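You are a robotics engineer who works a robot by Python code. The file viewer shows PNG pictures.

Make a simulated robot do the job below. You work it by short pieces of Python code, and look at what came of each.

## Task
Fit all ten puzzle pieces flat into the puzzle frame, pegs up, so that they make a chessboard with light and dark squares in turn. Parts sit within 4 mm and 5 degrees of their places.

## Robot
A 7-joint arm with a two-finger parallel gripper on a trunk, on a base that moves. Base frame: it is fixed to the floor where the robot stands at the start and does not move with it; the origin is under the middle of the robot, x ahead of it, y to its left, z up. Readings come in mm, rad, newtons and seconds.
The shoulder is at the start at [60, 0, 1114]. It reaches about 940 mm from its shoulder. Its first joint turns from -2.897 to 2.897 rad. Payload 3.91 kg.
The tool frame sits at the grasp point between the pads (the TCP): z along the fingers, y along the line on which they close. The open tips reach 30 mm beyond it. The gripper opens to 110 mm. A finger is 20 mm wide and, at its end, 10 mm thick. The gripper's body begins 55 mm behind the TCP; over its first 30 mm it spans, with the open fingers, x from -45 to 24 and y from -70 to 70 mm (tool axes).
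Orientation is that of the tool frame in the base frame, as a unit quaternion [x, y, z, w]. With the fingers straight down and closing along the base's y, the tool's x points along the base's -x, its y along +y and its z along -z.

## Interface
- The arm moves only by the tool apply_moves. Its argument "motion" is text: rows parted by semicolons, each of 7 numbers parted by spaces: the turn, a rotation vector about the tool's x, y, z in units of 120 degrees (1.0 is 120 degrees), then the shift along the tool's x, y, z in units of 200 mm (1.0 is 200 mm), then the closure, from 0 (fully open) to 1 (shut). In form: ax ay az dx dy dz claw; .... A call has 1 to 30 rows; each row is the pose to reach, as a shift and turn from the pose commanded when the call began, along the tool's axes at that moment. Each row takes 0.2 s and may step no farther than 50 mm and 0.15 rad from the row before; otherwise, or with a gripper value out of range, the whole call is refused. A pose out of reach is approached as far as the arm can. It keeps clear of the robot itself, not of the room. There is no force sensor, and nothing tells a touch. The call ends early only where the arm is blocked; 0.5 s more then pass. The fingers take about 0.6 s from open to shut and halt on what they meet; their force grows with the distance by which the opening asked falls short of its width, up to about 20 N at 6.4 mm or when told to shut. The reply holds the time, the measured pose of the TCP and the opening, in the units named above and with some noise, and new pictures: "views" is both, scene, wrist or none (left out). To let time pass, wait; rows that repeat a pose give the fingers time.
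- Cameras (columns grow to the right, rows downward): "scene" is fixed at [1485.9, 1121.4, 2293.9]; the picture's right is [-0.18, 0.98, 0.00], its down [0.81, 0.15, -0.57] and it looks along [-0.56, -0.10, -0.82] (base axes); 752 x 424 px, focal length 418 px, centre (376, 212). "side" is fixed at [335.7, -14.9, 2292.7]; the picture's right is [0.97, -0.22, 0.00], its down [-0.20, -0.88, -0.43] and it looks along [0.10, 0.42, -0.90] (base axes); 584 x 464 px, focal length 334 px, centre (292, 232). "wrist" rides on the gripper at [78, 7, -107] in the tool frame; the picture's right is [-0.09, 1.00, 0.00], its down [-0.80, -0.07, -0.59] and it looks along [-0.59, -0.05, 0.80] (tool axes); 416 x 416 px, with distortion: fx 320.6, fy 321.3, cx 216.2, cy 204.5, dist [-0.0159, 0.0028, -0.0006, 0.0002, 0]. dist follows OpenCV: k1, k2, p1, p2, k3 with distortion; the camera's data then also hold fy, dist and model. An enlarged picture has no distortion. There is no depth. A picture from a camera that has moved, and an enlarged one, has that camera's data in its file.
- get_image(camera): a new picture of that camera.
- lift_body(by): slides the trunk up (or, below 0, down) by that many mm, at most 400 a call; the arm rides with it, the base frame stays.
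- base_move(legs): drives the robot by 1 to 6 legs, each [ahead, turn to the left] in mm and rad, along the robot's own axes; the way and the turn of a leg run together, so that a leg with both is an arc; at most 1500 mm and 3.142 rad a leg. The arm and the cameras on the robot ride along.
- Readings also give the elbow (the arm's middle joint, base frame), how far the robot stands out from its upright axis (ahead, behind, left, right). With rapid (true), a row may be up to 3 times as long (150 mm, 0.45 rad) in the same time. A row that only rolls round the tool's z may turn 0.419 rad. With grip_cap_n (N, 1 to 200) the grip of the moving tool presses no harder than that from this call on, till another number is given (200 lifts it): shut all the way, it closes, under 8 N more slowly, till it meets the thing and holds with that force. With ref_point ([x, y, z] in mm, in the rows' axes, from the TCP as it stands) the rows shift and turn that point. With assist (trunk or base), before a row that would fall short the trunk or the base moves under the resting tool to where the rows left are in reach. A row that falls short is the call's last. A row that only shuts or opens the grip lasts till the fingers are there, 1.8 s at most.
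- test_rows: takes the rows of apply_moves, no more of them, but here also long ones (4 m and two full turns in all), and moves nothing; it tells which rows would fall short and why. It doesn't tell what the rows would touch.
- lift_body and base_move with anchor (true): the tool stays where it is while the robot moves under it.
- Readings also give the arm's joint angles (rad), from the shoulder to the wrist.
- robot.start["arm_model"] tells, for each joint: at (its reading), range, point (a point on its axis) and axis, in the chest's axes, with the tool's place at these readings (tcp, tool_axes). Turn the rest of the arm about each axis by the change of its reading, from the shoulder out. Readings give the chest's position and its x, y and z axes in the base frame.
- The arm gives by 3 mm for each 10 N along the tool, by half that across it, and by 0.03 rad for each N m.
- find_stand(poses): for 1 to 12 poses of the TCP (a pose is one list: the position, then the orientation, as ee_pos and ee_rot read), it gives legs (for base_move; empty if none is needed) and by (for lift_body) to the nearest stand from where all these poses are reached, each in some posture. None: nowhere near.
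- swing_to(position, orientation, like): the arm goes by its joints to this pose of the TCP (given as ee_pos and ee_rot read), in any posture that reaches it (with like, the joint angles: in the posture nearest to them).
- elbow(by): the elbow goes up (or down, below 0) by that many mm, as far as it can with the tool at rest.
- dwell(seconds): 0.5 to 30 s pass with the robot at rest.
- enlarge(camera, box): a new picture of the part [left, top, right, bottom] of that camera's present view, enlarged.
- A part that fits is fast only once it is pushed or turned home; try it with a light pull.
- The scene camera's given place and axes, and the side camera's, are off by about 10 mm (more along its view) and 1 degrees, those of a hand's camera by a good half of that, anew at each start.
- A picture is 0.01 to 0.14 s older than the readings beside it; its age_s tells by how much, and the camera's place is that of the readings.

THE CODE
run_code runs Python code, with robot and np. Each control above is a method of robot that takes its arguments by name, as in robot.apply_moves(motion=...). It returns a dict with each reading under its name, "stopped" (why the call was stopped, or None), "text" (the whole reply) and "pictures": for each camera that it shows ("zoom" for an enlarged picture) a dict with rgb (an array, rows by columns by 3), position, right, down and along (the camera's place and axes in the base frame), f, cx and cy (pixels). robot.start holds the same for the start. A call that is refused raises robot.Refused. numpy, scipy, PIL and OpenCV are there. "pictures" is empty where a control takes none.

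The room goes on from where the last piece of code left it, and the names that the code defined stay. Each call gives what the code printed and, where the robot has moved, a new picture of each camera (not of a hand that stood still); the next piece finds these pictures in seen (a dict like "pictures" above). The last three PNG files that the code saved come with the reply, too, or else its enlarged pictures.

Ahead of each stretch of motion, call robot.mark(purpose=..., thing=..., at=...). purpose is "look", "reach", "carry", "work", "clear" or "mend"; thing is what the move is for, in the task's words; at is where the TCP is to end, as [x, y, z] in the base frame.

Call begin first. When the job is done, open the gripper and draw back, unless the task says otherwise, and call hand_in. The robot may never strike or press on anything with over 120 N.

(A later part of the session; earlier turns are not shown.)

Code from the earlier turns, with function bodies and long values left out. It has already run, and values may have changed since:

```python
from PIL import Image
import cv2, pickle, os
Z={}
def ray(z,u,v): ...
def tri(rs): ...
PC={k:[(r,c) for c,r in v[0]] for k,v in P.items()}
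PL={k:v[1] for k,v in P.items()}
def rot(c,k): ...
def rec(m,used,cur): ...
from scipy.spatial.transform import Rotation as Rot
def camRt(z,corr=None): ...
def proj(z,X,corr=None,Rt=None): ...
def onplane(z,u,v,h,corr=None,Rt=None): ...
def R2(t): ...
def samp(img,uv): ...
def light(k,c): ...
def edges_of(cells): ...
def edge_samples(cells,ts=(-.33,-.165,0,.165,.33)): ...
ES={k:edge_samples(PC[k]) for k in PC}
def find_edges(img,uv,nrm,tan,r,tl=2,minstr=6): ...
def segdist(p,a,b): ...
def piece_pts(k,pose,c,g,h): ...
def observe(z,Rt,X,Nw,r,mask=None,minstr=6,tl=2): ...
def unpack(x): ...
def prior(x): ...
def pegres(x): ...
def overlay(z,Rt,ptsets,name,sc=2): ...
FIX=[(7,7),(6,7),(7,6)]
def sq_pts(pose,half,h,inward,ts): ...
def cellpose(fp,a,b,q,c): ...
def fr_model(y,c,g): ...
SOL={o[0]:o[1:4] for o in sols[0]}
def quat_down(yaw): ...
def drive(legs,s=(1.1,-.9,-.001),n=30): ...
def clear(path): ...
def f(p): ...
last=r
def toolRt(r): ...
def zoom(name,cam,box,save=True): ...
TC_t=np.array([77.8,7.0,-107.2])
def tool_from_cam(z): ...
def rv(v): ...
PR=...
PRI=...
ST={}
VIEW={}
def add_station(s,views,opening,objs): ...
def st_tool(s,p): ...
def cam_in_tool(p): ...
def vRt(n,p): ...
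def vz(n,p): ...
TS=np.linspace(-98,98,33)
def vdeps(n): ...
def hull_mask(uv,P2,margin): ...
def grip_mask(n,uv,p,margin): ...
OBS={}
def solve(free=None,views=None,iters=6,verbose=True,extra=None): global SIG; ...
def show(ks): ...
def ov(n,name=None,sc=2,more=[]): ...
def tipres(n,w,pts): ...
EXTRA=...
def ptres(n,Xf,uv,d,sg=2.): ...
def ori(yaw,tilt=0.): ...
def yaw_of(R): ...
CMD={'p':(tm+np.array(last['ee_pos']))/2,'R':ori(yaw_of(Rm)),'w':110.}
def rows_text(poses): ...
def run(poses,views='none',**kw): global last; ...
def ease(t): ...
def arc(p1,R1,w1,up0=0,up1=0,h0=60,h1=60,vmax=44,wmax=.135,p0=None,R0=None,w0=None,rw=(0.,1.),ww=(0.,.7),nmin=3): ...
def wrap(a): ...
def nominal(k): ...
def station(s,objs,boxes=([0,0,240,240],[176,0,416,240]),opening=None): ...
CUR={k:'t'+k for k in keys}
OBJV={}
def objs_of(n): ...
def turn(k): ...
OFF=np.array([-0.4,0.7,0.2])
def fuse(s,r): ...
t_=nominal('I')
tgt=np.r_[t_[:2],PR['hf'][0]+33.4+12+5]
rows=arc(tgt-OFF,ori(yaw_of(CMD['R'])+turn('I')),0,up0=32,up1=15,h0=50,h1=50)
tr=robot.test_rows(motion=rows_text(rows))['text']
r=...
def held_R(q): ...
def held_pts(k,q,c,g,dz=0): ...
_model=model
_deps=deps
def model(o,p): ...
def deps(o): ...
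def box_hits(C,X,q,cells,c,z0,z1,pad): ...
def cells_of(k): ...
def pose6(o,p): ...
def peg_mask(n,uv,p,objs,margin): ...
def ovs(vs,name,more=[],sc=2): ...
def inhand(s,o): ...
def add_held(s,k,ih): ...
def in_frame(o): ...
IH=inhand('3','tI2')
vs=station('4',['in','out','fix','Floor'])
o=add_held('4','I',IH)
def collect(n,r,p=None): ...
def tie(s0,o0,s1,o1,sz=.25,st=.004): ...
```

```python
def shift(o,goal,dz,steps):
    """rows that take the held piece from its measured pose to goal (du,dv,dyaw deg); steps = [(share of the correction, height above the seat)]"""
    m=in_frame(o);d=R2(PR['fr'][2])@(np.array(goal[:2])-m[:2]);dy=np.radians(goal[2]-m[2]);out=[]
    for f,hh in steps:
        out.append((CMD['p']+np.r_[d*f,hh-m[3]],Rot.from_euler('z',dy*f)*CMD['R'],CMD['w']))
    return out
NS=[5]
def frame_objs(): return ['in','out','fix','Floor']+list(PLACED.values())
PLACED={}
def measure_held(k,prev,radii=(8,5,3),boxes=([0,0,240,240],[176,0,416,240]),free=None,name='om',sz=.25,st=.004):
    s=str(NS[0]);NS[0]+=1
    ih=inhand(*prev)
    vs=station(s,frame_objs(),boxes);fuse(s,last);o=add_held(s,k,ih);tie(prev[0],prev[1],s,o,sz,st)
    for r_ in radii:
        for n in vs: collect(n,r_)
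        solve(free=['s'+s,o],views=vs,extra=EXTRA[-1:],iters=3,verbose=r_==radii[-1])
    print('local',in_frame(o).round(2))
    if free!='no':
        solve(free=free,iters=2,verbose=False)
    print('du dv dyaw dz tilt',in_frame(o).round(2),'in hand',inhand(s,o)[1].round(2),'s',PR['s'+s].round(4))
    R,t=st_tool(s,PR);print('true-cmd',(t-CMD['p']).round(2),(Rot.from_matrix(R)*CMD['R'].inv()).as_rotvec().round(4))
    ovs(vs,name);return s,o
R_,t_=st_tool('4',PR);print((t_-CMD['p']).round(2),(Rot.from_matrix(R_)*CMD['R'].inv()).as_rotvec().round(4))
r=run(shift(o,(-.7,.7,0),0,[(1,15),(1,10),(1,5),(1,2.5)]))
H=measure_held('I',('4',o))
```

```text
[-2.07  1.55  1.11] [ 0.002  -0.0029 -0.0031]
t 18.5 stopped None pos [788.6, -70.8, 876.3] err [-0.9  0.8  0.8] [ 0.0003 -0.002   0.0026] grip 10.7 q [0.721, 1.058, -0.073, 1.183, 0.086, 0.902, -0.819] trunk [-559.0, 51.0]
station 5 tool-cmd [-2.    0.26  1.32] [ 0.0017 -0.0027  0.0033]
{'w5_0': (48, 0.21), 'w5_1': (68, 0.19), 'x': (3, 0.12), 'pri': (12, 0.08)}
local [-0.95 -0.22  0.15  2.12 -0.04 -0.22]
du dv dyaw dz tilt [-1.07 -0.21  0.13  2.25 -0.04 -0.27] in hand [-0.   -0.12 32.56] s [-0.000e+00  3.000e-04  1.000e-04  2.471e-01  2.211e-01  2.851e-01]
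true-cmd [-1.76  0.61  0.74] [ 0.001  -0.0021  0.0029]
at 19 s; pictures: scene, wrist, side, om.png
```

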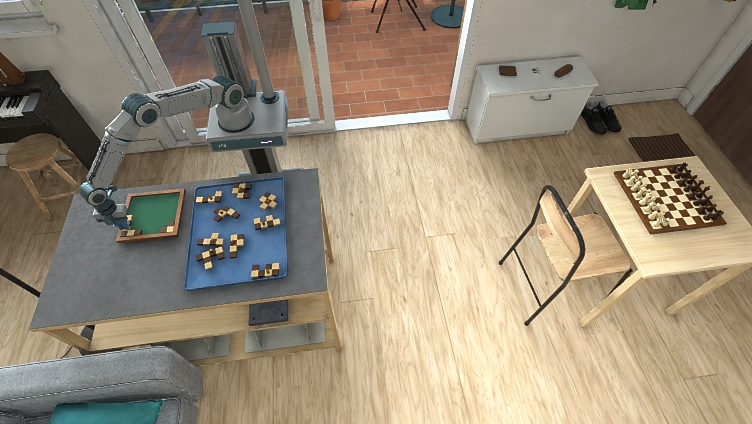

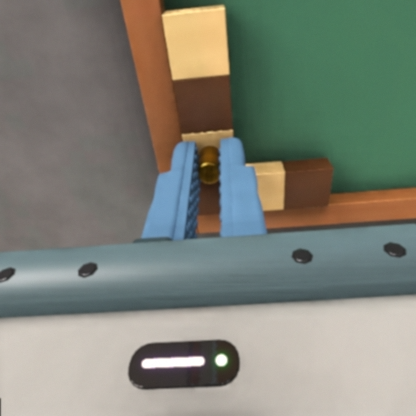

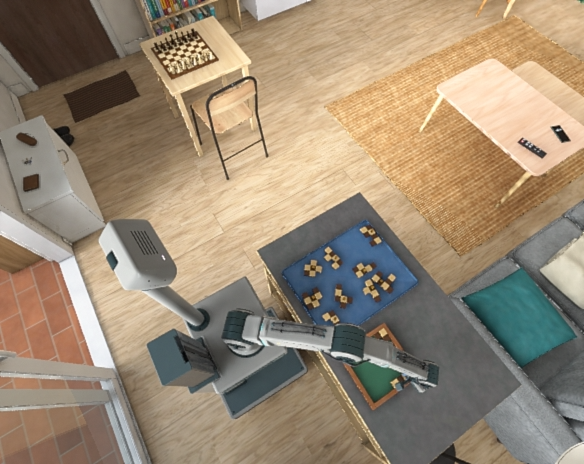

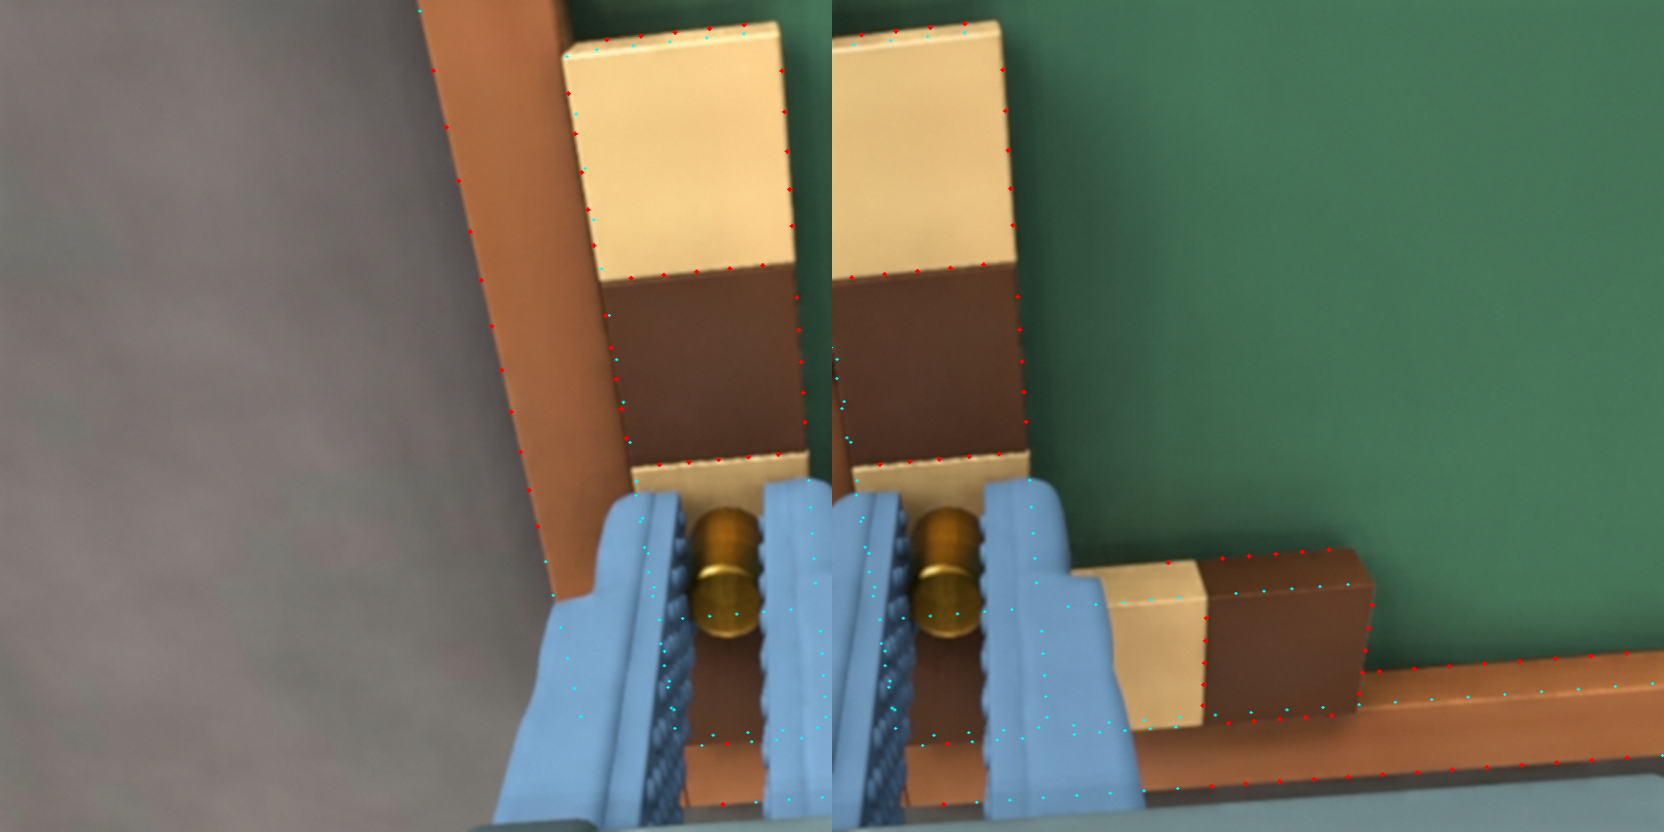

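```python
r=run(shift(H[1],(0.1,-.1,0.05),0,[(.7,1.5),(1,.6),(1,-.3)]))
H=measure_held('I',H)
show(['c','g','th','fr','wi','wo','hr','hf','hb','fo'])
```

```text
t 19.3 stopped None pos [788.5, -71.2, 874.4] err [-2.1 -0.1  1.4] [0.     0.     0.0039] grip 10.7 q [0.719, 1.065, -0.073, 1.173, 0.086, 0.908, -0.815] trunk [-559.0, 51.0]
station 6 tool-cmd [-1.8  -0.62  1.7 ] [ 0.0029 -0.0003  0.0028]
{'w6_0': (48, 0.18), 'w6_1': (68, 0.16), 'x': (3, 0.03), 'pri': (12, 0.27)}
local [ 0.02 -0.58  0.02  0.82  0.06 -0.21]
du dv dyaw dz tilt [ 0.08 -0.56  0.03  0.82  0.04 -0.2 ] in hand [-1.000e-02 -1.200e-01  3.255e+01] s [-0.0005 -0.0004  0.0006 -0.333   0.2657 -0.1888]
true-cmd [-1.71 -0.06  1.73] [ 0.002  -0.0004  0.0028]
c [25.99] +- [0.0268]
g [0.3] +- [0.0286]
th [11.2264] +- [0.2368]
fr [ 6.985996e+02 -4.465700e+00  3.164000e-01] +- [0.4498 0.2739 0.001 ]
wi [104.15] +- [0.2315]
wo [120.4] +- [0.2252]
hr [839.19] +- [0.8715]
hf [841.34] +- [0.8041]
hb [829.93] +- [0.8544]
fo [ 0.06 -0.11] +- [0.1859 0.1938]
at 19 s; pictures: scene, wrist, side, om.png
```

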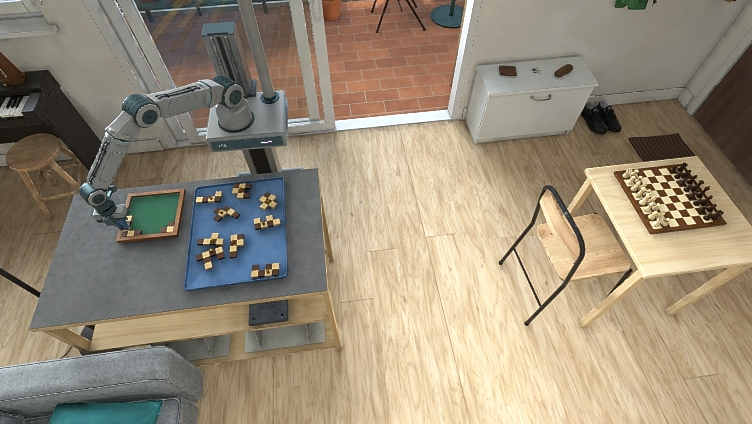

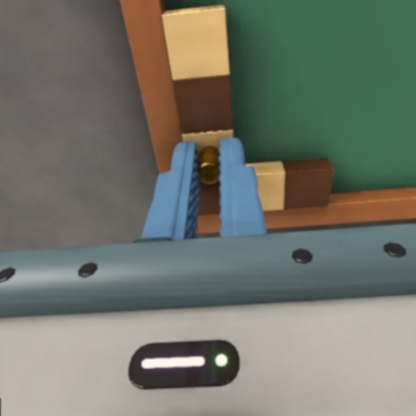

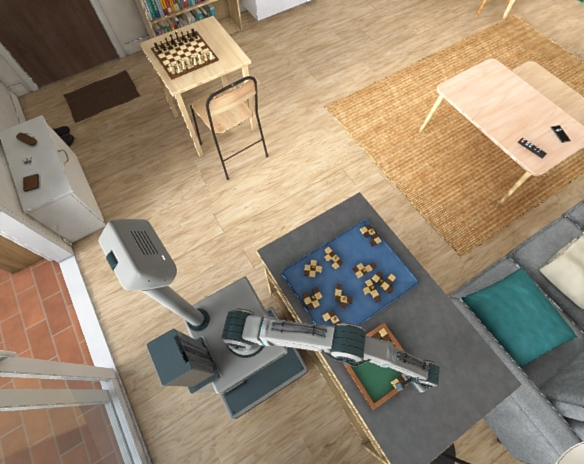

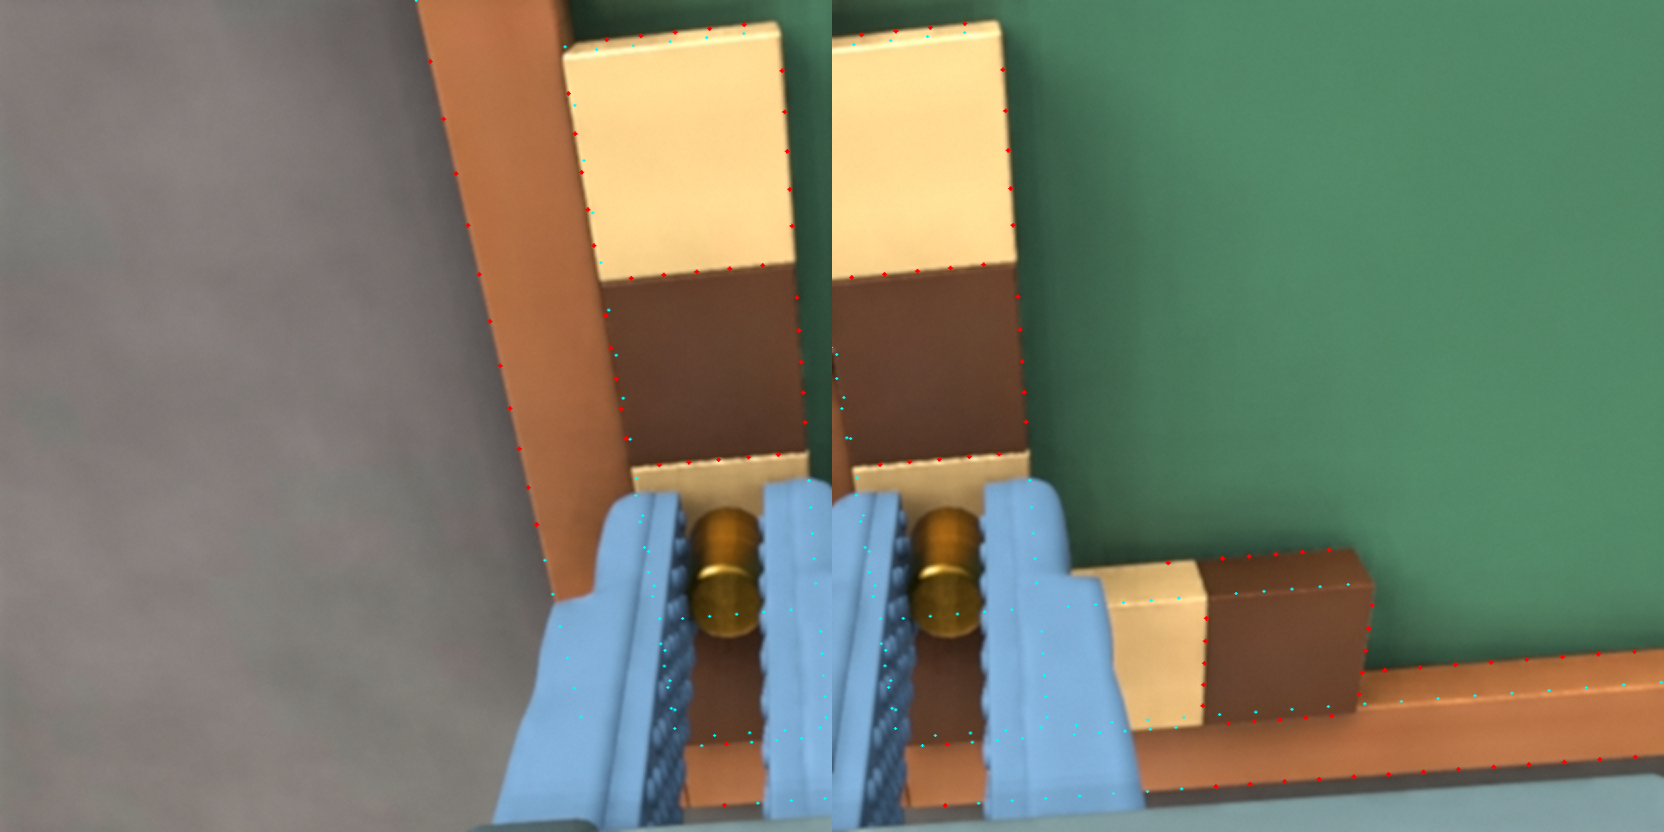

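```python
import time
def release(k,H,w=30):
    r=run([(CMD['p'],CMD['R'],w)])
    o='p'+k;PR[o]=PR[H[1]][:3].copy();PLACED[k]=o;CUR.pop(k,None)
    s=str(NS[0]);NS[0]+=1
    vs=station(s,frame_objs());fuse(s,last)
    for r_ in(6,3):
        for n in vs: collect(n,r_)
        solve(free=['s'+s,o],views=vs,extra=[],iters=3,verbose=r_==3)
    t0=time.time();solve(iters=2,verbose=False);print('solve s',round(time.time()-t0,1))
    for kk,oo in PLACED.items(): print(kk,in_frame(oo)[:4].round(2))
    R,t=st_tool(s,PR);print('true-cmd',(t-CMD['p']).round(2),(Rot.from_matrix(R)*CMD['R'].inv()).as_rotvec().round(4))
    ovs(vs,'om');return s
robot.mark(purpose="clear",thing="puzzle piece (large L)",at=[*map(float,CMD['p']+[0,0,25])])
s=release('I',H)
show(['c','g','th','fr','wi','wo','hr','hf','hb','fo','dh'])
```

```text
t 20.0 stopped None pos [788.9, -71.2, 874.0] err [-1.7 -0.1  1. ] [0.     0.     0.0039] grip 29.5 q [0.719, 1.066, -0.073, 1.173, 0.086, 0.908, -0.815] trunk [-559.0, 51.0]
station 7 tool-cmd [-1.4  -0.63  1.3 ] [ 0.0029 -0.0004  0.0028]
{'w7_0': (44, 0.33), 'w7_1': (53, 0.28), 'pri': (6, 0.52)}
solve s 0.8
I [ 0.24 -0.51  0.04  0.46]
true-cmd [-1.45 -0.11  0.92] [ 0.0018 -0.0003  0.0029]
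c [26.] +- [0.0262]
g [0.3] +- [0.0268]
th [11.2266] +- [0.2354]
fr [ 6.984636e+02 -4.544500e+00  3.161000e-01] +- [0.4264 0.2546 0.001 ]
wi [104.17] +- [0.2287]
wo [120.39] +- [0.2245]
hr [839.34] +- [0.8639]
hf [841.54] +- [0.7882]
hb [830.05] +- [0.8371]
fo [ 0.06 -0.07] +- [0.1851 0.1912]
dh [0.46] +- [0.3762]
at 20 s; pictures: scene, wrist, side, om.png
```

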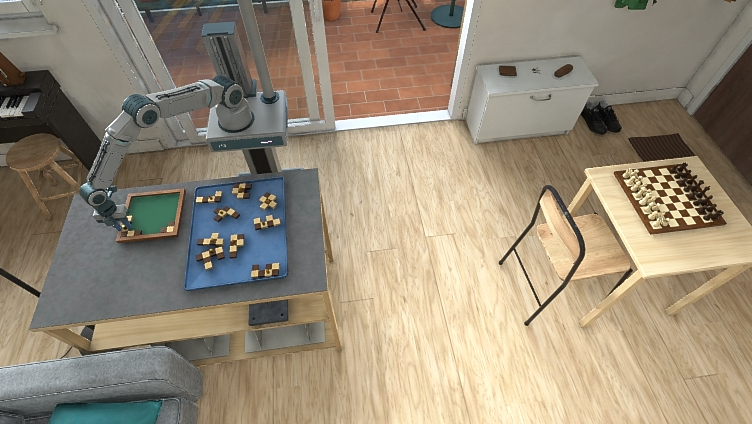

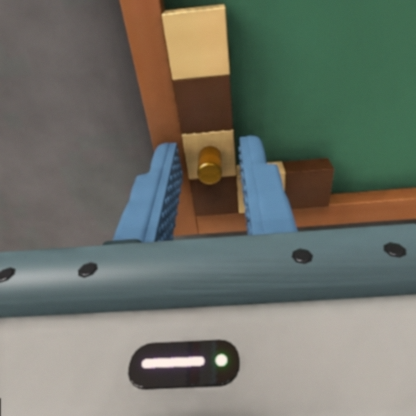

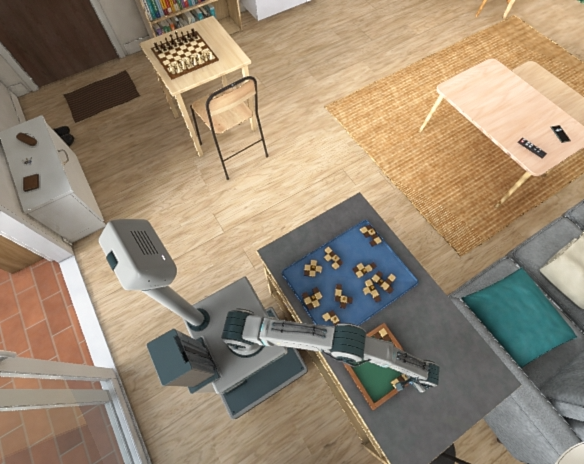

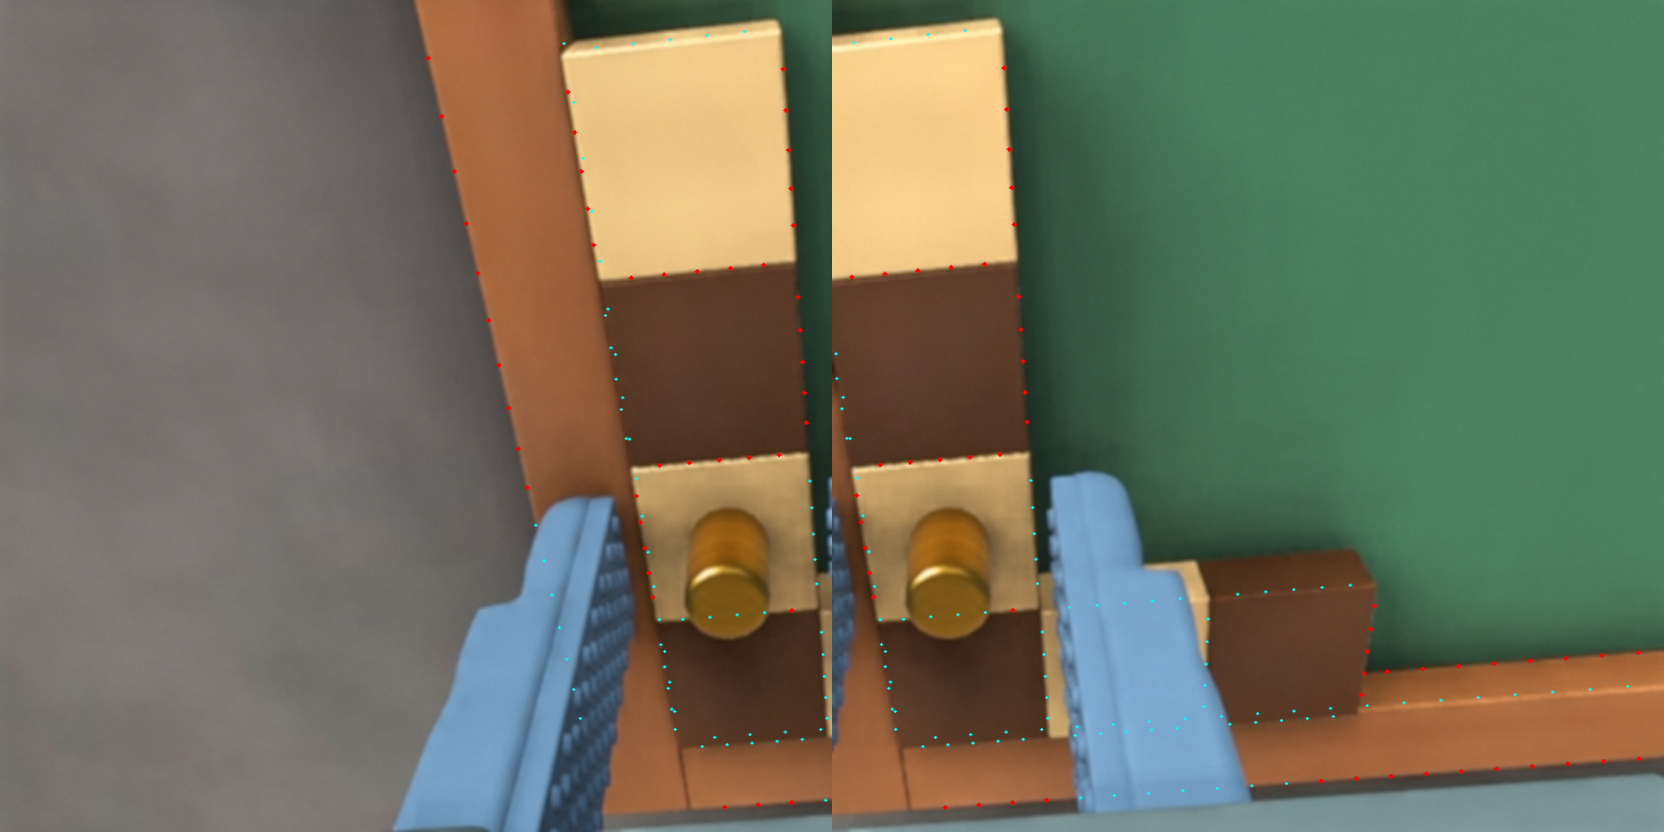

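```python
NT=[0]
def check_tray():
    NT[0]+=1;ns=[]
    for i,b in enumerate(([180,170,300,238],[180,222,300,290])):
        n='sc_c%d_%d'%(NT[0],i);zoom(n,'scene',b,False);VIEW[n]='sc';ns.append(n)
    out={}
    for k,o in CUR.items():
        o2='t'+k+'_';PR[o2]=PR[o].copy()
        for n in ns: OBJV[n]=[o2]
        for r_ in(5,3):
            for n in ns: collect(n,r_)
            cnt=sum(len(x[1]) for n in ns for x in OBS[n])
            if cnt>6: solve(free=[o2],views=ns,extra=[],iters=2,verbose=False)
        rs=np.concatenate([np.sum((proj(Z[n],model(o2,PR)[0][idx],Rt=vRt(n,PR))-e)*nr,1) for n in ns for _,idx,e,nr in OBS[n]]+[[]])
        out[k]=(cnt,(PR[o2]-PR[o]).round(2).tolist(),round(float(np.median(abs(rs))),2) if len(rs) else None);del PR[o2]
    for n in ns: OBS.pop(n);OBJV[n]=list(CUR.values())
    print(out);return ns
NAME={'A':'puzzle piece (small L)','B':'puzzle piece (seven squares, notched)','C':'puzzle piece (cross)','D':'puzzle piece (branched)','E':'puzzle piece (F shape)','F':'puzzle piece (Y shape)','G':'puzzle piece (seven squares, forked)','H':'puzzle piece (P shape)','I':'puzzle piece (large L)','J':'puzzle piece (seven squares, C shape)'}
def offset():
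    s=str(NS[0]-1);R,t=st_tool(s,PR);return t-ST[s]['cmd']['p']
def approach(k,psi_place,off,hover=58,tilt=0.):
    psi=PR['fr'][2]+psi_place-turn(k);R1=ori(psi,tilt)
    tgt=np.r_[PR[CUR[k]][:2],PR['h'][0]+hover]
    rows=arc(tgt-off,R1,30,up0=22,h0=55,h1=55,ww=(0,.3));tr=robot.test_rows(motion=rows_text(rows))['text'];print(len(rows),np.degrees(psi),tr)
    if not tr.startswith('every'): return
    robot.mark(purpose="reach",thing=NAME[k],at=[*map(float,tgt[:2]),float(PR['h'][0]+33)])
    return run(rows)
def measure_tray(k,radii=(10,5,3)):
    s=str(NS[0]);NS[0]+=1
    vs=station(s,list(CUR.values()));fuse(s,last)
    for r_ in radii:
        for n in vs: collect(n,r_)
        solve(free=['s'+s],views=vs,extra=[],iters=3,verbose=r_==radii[-1])
    solve(iters=2,verbose=False)
    R,t=st_tool(s,PR);print('s',PR['s'+s].round(4),'true-cmd',(t-CMD['p']).round(2),(Rot.from_matrix(R)*CMD['R'].inv()).as_rotvec().round(4),'peg in tool',inhand(s,CUR[k])[1].round(2))
    ovs(vs,'om');return s
check_tray()
approach('H',0,np.array([-.7,.3,.2]))
s=measure_tray('H')
```

```text
{'A': (43, [-0.14, 0.0, -0.0], 0.12), 'B': (58, [-0.01, -0.0, -0.0], 0.08), 'C': (52, [0.05, -0.04, -0.0], 0.12), 'D': (53, [0.12, 0.14, 0.0], 0.22), 'E': (73, [-0.07, -0.05, 0.0], 0.08), 'F': (50, [-0.07, 0.01, 0.0], 0.16), 'G': (66, [0.0, -0.04, 0.0], 0.12), 'H': (65, [0.06, 0.03, 0.0], 0.21), 'J': (64, [0.05, 0.03, 0.0], 0.27)}
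17 108.85577614664284 every row is in reach
t 23.8 stopped None pos [767.1, 388.3, 892.8] err [ 0.4  0.7 -0.2] [-0.0005  0.0028 -0.0053] grip 29.5 q [0.173, 0.908, 0.262, 1.482, -0.286, 0.792, -1.393] trunk [-559.0, 51.0]
station 8 tool-cmd [2.17 2.33 1.02] [ 0.0014  0.0025 -0.0028]
{'w8_0': (66, 0.35), 'w8_1': (37, 0.3), 'pri': (6, 0.92)}
s [-7.000e-04  0.000e+00 -2.000e-04  3.426e-01  8.659e-01  4.325e-01] true-cmd [ 0.63  0.9  -0.07] [ 0.0002  0.0033 -0.0038] peg in tool [ 0.06  0.84 57.72]
at 24 s; pictures: scene, wrist, side, om.png
```

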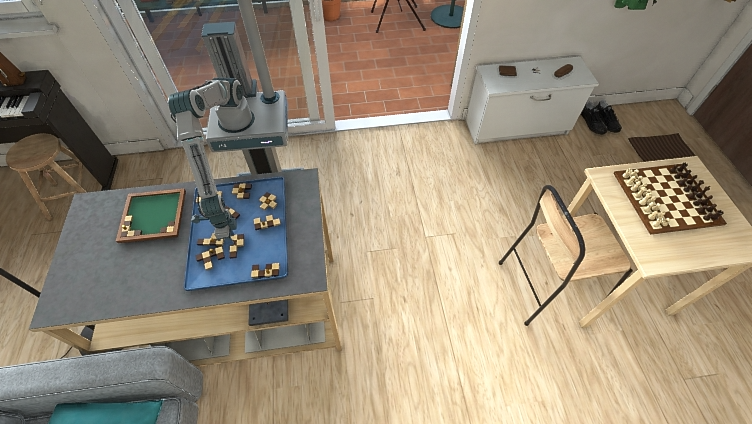

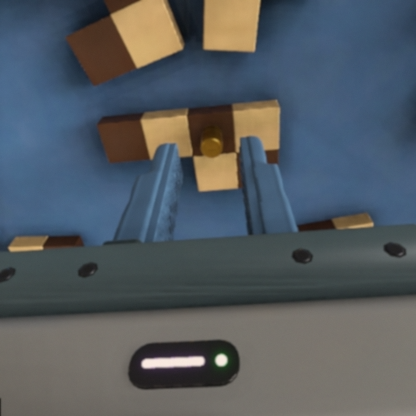

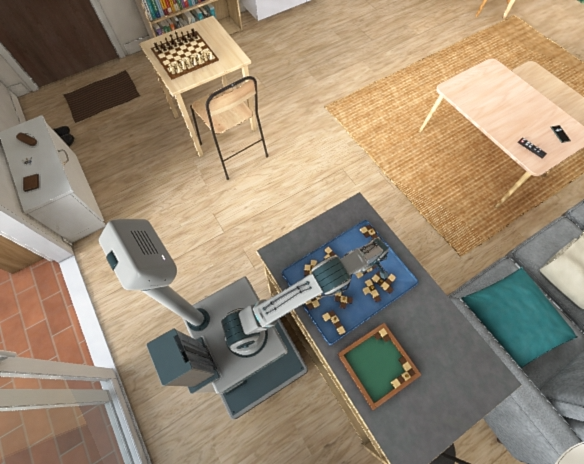

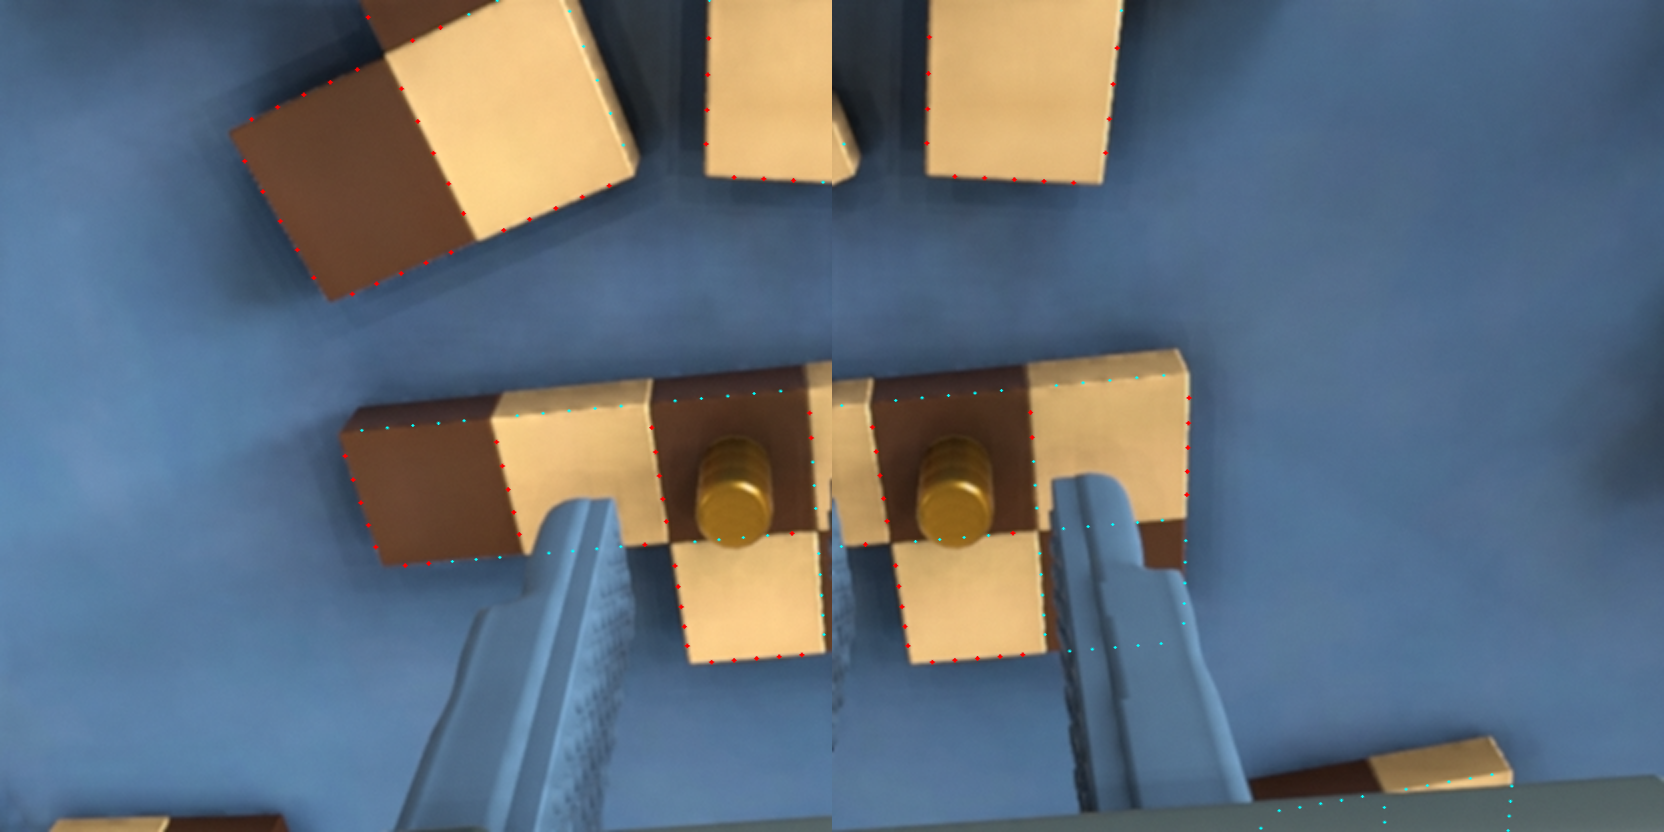

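```python
def fuse(s,r,wc=.3):
    R,t=ST[s]['raw'][:2] if 'raw' in ST[s] else ST[s]['tool']
    Re,te=ST[s]['raw'][2:] if 'raw' in ST[s] else toolRt(r)
    Rc_,tc_=camRt(Z[ST[s]['views'][0]])
    Rm=Rot.from_matrix([R,Re]).mean().as_matrix();ST[s]['tool']=(Rm,wc*(tc_-Rm@TC_t)+(1-wc)*te);ST[s]['raw']=(R,t,Re,te);ST[s].setdefault('cmd',dict(CMD))
    PRI['s'+s]=(np.zeros(6),np.array([.0015]*3+[.45]*3))
for s_ in ST:
    if 'raw' in ST[s_]: fuse(s_,None)
solve(iters=3,verbose=False);show(['he','h','hf','dh','fr'])
for s_ in ST:
    if 'raw' in ST[s_]:
        R,t=st_tool(s_,PR);w=ST[s_]['raw'];print(s_,'cam-true',(w[1]-t).round(2),Rot.from_matrix(w[0]@R.T).as_rotvec().round(4),'ee-true',(w[3]-t).round(2),Rot.from_matrix(w[2]@R.T).as_rotvec().round(4))
def grasp(k,s,zt=33.):
    R,t=st_tool(s,PR);off=t-CMD['p']
    tgt=np.r_[PR[CUR[k]][:2],PR['h'][0]+zt]-off;p0=CMD['p']
    d=tgt-p0
    rows=[(p0+d*np.array([fl,fl,fz]),CMD['R'],30) for fl,fz in[(.8,.2),(1,.55),(1,.87),(1,1)]]
    run(rows)
    r=run([(CMD['p'],CMD['R'],0)])
    s2=str(NS[0]);NS[0]+=1
    others=[o for kk,o in CUR.items() if kk!=k]
    vs=station(s2,others);fuse(s2,last)
    o='t'+k+'g';PR[o]=PR[CUR[k]].copy();ST[s2]['objs'].append(o);PRI[o]=(PR[o].copy(),np.array([1,1,.02]))
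    for r_ in(8,5,3):
        for n in vs: collect(n,r_)
        solve(free=['s'+s2,o],views=vs,extra=[],iters=3,verbose=r_==3)
    print('moved by grip',(PR[o]-PR[CUR[k]]).round(3),'in hand',inhand(s2,o)[1].round(2))
    return s2,o
def carry(k,Hh,goal,off,dz=15.5,up0=32):
    R,t=st_tool(Hh[0],PR);ih=inhand(*Hh);n_=nominal(k)
    dyaw=wrap(n_[2]+np.radians(goal[2])-PR[Hh[1]][2]);Rz=Rot.from_euler('z',dyaw)
    R1=Rz*CMD['R'];peg=np.r_[n_[:2]+R2(PR['fr'][2])@goal[:2],PR['hf'][0]+PR['dh'][0]+dz]
    tgt=peg-Rz.apply(R@ih[1])
    rows=arc(tgt-off,R1,0,up0=up0,up1=20,h0=50,h1=50);tr=robot.test_rows(motion=rows_text(rows))['text'];print(len(rows),tr)
    if not tr.startswith('every'): return
    robot.mark(purpose="carry",thing=NAME[k],at=[*map(float,tgt-[0,0,dz])])
    return run(rows)
Hh=grasp('H',s)
if 8<last['grip_width']<14:
    carry('H',Hh,np.array([-.8,.8,0]),np.array([-1.6,.6,.8]))
    H=measure_held('H',Hh)
```

```text
he [-1.1000e-03 -1.9000e-03  2.5000e-03  3.3403e+00  4.7730e+00 -6.3932e+00] +- [0.0014 0.0011 0.0008 0.2114 0.4146 0.6779]
h [835.18] +- [0.713]
hf [841.45] +- [0.7363]
dh [0.46] +- [0.3789]
fr [ 6.986457e+02 -4.294900e+00  3.159000e-01] +- [0.3644 0.2592 0.001 ]
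2 cam-true [ 0.08  0.35 -0.31] [0.0021 0.0009 0.0006] ee-true [ 0.29  0.07 -0.4 ] [-0.0019 -0.0006 -0.0003]
3 cam-true [-1.36 -0.58  0.71] [-0.0007  0.0013 -0.0009] ee-true [-0.79  0.13 -0.8 ] [ 0.0006 -0.0007 -0.0014]
4 cam-true [-0.09 -0.16  0.05] [0.0005 0.0005 0.0002] ee-true [ 0.    1.03 -0.08] [ 0.0008 -0.0007 -0.0012]
5 cam-true [-0.29 -0.26  0.79] [ 0.001  -0.0007  0.0002] ee-true [0.83 0.27 0.25] [-0.0004  0.     -0.0005]
6 cam-true [-0.11 -0.64 -0.04] [ 0.001   0.0001 -0.    ] ee-true [-0.36 -0.1  -0.32] [-0.0019  0.0004  0.0011]
7 cam-true [-0.02 -0.67  0.41] [ 0.0011 -0.0001 -0.0001] ee-true [-0.27 -0.13  0.14] [-0.0018  0.0003  0.001 ]
8 cam-true [1.66 1.49 1.25] [ 0.0009 -0.0005  0.001 ] ee-true [-0.06 -0.1  -0.  ] [-0.001  -0.0002 -0.0015]
t 25.1 stopped None pos [766.1, 387.6, 868.4] err [ 0.3  0.4 -0. ] [ 0.0028  0.0005 -0.0053] grip 29.5 q [0.166, 0.948, 0.251, 1.489, -0.297, 0.745, -1.384] trunk [-559.0, 51.0]
t 25.6 stopped None pos [765.7, 387.5, 868.2] err [-0.1  0.3 -0.2] [0.004  0.0021 0.0047] grip 10.6 q [0.168, 0.948, 0.253, 1.489, -0.3, 0.744, -1.391] trunk [-559.0, 51.0]
station 9 tool-cmd [-1.33  1.54 -1.04] [0.0007 0.0011 0.0045]
{'w9_0': (55, 0.35), 'w9_1': (27, 0.5), 'pri': (9, 0.73)}
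moved by grip [-2.153 -0.702 -0.015] in hand [-0.13  0.   32.02]
17 every row is in reach
t 29.5 stopped None pos [763.0, 3.7, 889.0] err [-1.9  0.4  0.4] [ 0.0026 -0.0036  0.002 ] grip 10.6 q [0.62, 0.911, -0.073, 1.457, 0.087, 0.775, -0.75] trunk [-559.0, 51.0]
station 10 tool-cmd [-0.21  0.26  1.01] [ 0.0026 -0.0039  0.0001]
{'w10_0': (66, 0.32), 'w10_1': (56, 0.16), 'x': (3, 0.06), 'pri': (12, 0.17)}
local [-1.27 -0.35  0.04 15.62 -0.02 -0.08]
du dv dyaw dz tilt [-1.14 -0.33  0.09 15.56 -0.02 -0.08] in hand [-4.000e-02 -2.000e-02  3.208e+01] s [ 6.000e-04  2.000e-04  6.000e-04  2.955e-01 -6.104e-01  5.560e-02]
true-cmd [-1.46 -0.32  0.5 ] [ 0.002  -0.0037  0.0004]
at 29 s; pictures: scene, wrist, side, om.png
```

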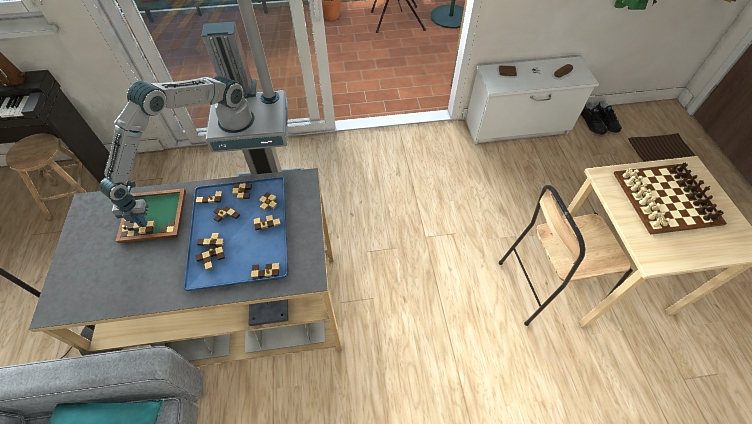

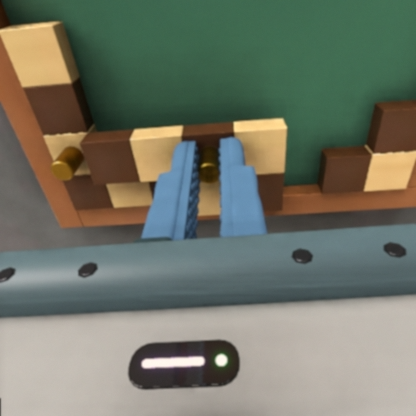

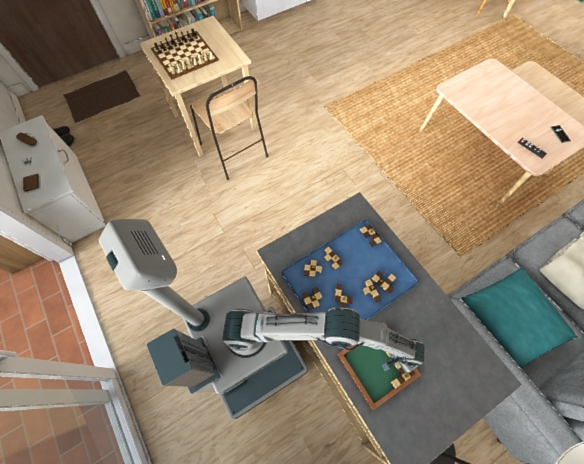

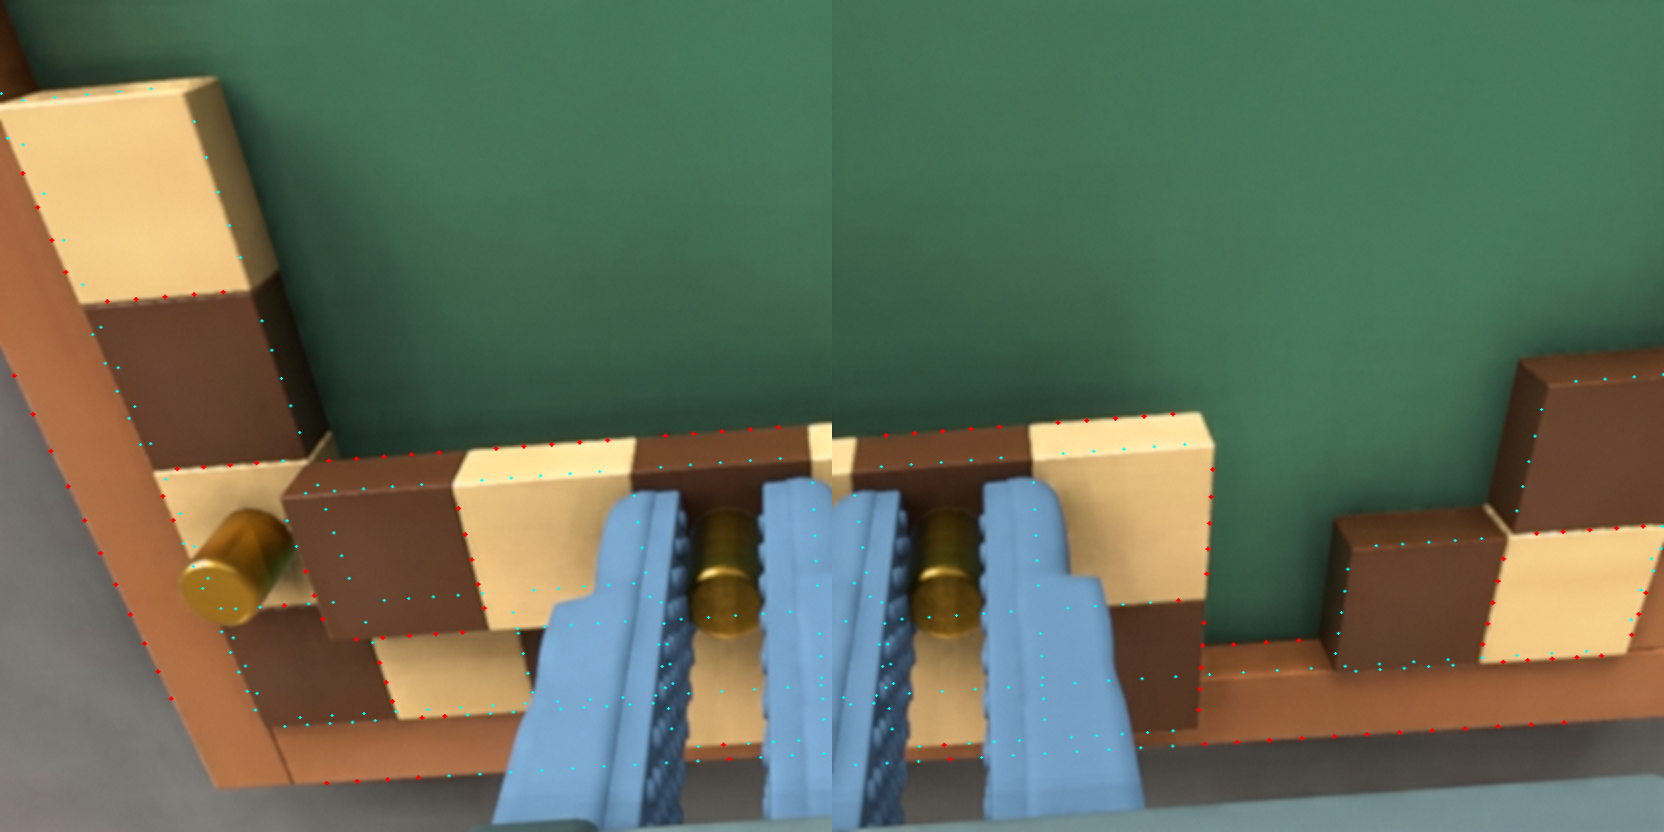

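```python
def in_frame(o):
    q=pose6(o,PR);t=nominal(o[1]);return np.r_[(q[:2]-t[:2])@R2(PR['fr'][2]),np.degrees(wrap(q[2]-t[2])),q[3]-PR['hf'][0]-PR['dh'][0],np.degrees(q[4:]@R2(PR['fr'][2]))]
print(in_frame('pI').round(2),in_frame(H[1]).round(2))
r=run(shift(H[1],(-.6,.2,0),0,[(1,13.5),(1,9),(1,4.5),(1,2)]))
H=measure_held('H',H)
show(['c','g','th','fr','wi','wo','hr','hf','hb','fo','dh']);print(in_frame('pI').round(2))
```

```text
[ 0.46 -0.57  0.06 -0.    0.    0.  ] [-1.14 -0.33  0.09 15.38 -0.02 -0.08]
t 30.5 stopped None pos [763.6, 3.5, 874.4] err [-1.6 -0.5 -0.8] [ 0.0026 -0.0036  0.0035] grip 10.6 q [0.62, 0.937, -0.07, 1.45, 0.089, 0.754, -0.749] trunk [-559.0, 51.0]
station 11 tool-cmd [ 0.46  0.68 -0.5 ] [ 0.003  -0.0051  0.0022]
{'w11_0': (63, 0.21), 'w11_1': (51, 0.15), 'x': (3, 0.35), 'pri': (12, 0.17)}
local [ 0.09  0.05  0.12  2.36 -0.09 -0.17]
du dv dyaw dz tilt [ 0.07  0.03  0.1   2.4  -0.12 -0.16] in hand [ 0.05 -0.04 31.92] s [ 4.0000e-04 -4.0000e-04  1.0000e-04 -2.6660e-01 -1.6150e-01 -1.1891e+00]
true-cmd [-0.72 -0.21  0.43] [ 0.0026 -0.0049  0.0027]
c [26.] +- [0.0235]
g [0.29] +- [0.023]
th [11.1805] +- [0.194]
fr [ 6.987248e+02 -4.035200e+00  3.156000e-01] +- [0.2925 0.2196 0.0009]
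wi [104.09] +- [0.1879]
wo [120.51] +- [0.1832]
hr [838.84] +- [0.6974]
hf [841.17] +- [0.6557]
hb [829.81] +- [0.7152]
fo [ 0.06 -0.16] +- [0.1477 0.1701]
dh [0.19] +- [0.2634]
[ 0.46 -0.59  0.06 -0.    0.    0.  ]
at 31 s; pictures: scene, wrist, side, om.png
```

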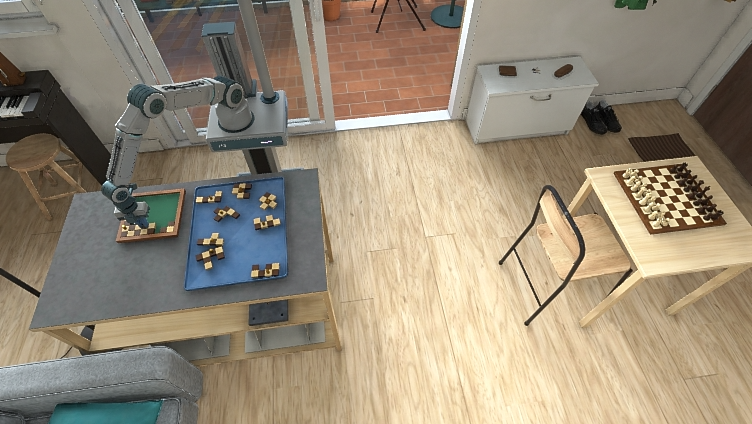

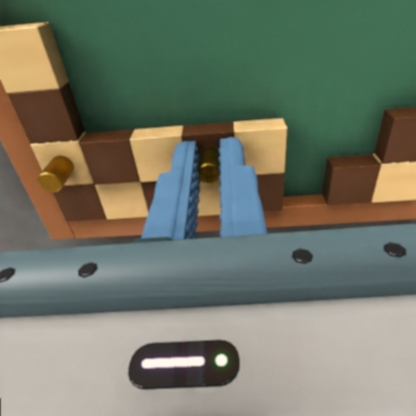

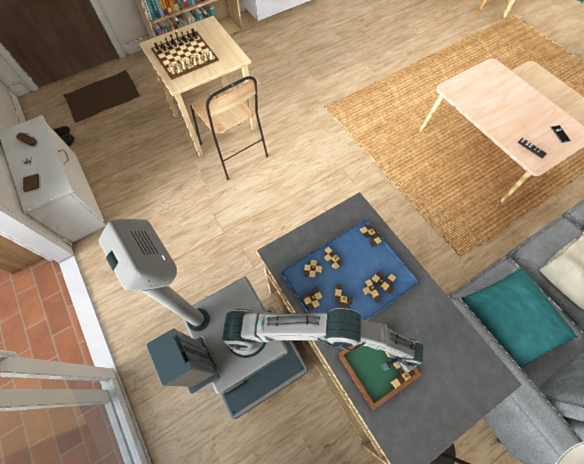

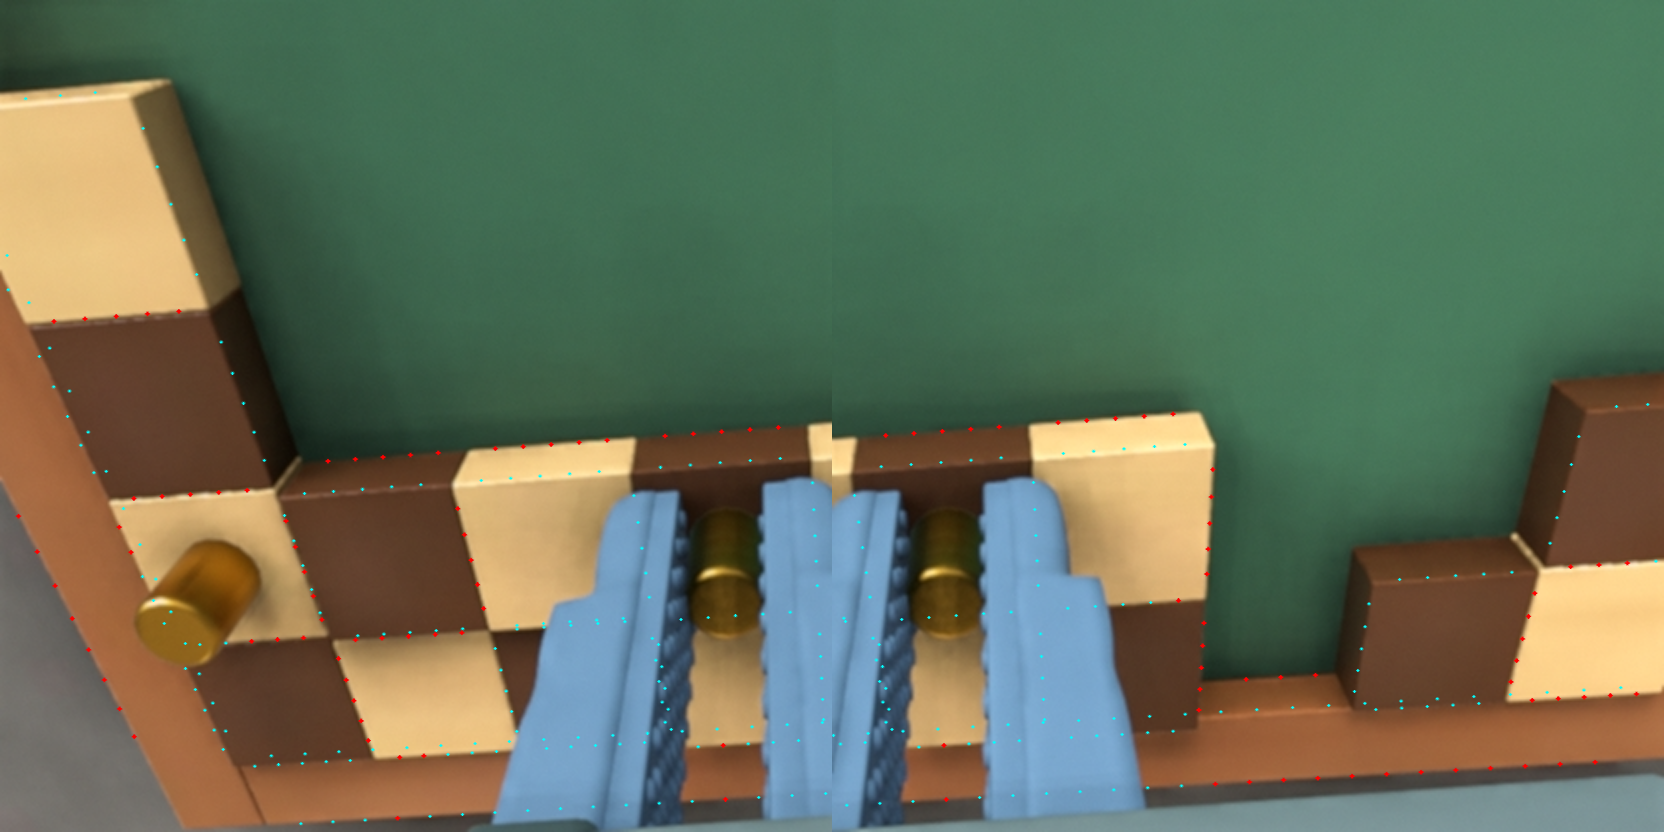

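```python
r=run(shift(H[1],(.3,-.6,0.05),0,[(.8,1.4),(1,.5),(1,0)]))
robot.mark(purpose="clear",thing=NAME['H'],at=[*map(float,CMD['p']+[0,0,25])])
s=release('H',H)
show(['c','g','th','fr','wi','wo','hr','hf','hb','fo','dh'])
```

```text
t 31.5 stopped None pos [763.2, 3.8, 874.4] err [-2.4  0.3  1.5] [ 0.0026 -0.0036  0.0043] grip 10.6 q [0.62, 0.942, -0.07, 1.447, 0.089, 0.754, -0.75] trunk [-559.0, 51.0]
t 32.1 stopped None pos [763.4, 3.9, 874.2] err [-2.2  0.4  1.3] [0.0013 0.0043 0.0023] grip 29.7 q [0.616, 0.946, -0.073, 1.438, 0.086, 0.766, -0.745] trunk [-559.0, 51.0]
station 12 tool-cmd [-0.79 -0.55  0.75] [0.0006 0.0055 0.003 ]
{'w12_0': (46, 0.19), 'w12_1': (49, 0.14), 'pri': (6, 0.86)}
solve s 1.2
I [ 0.45 -0.56  0.06 -0.  ]
H [ 0.32 -0.67  0.15 -0.  ]
true-cmd [-0.65 -0.05  0.5 ] [0.0005 0.0047 0.0031]
c [26.] +- [0.0232]
g [0.29] +- [0.0227]
th [11.1824] +- [0.1938]
fr [ 6.985366e+02 -4.011800e+00  3.152000e-01] +- [0.2839 0.2114 0.0009]
wi [104.12] +- [0.1838]
wo [120.47] +- [0.18]
hr [838.99] +- [0.69]
hf [841.32] +- [0.6522]
hb [829.9] +- [0.7123]
fo [ 0.04 -0.09] +- [0.1452 0.1667]
dh [0.18] +- [0.2381]
at 32 s; pictures: scene, wrist, side, om.png
```

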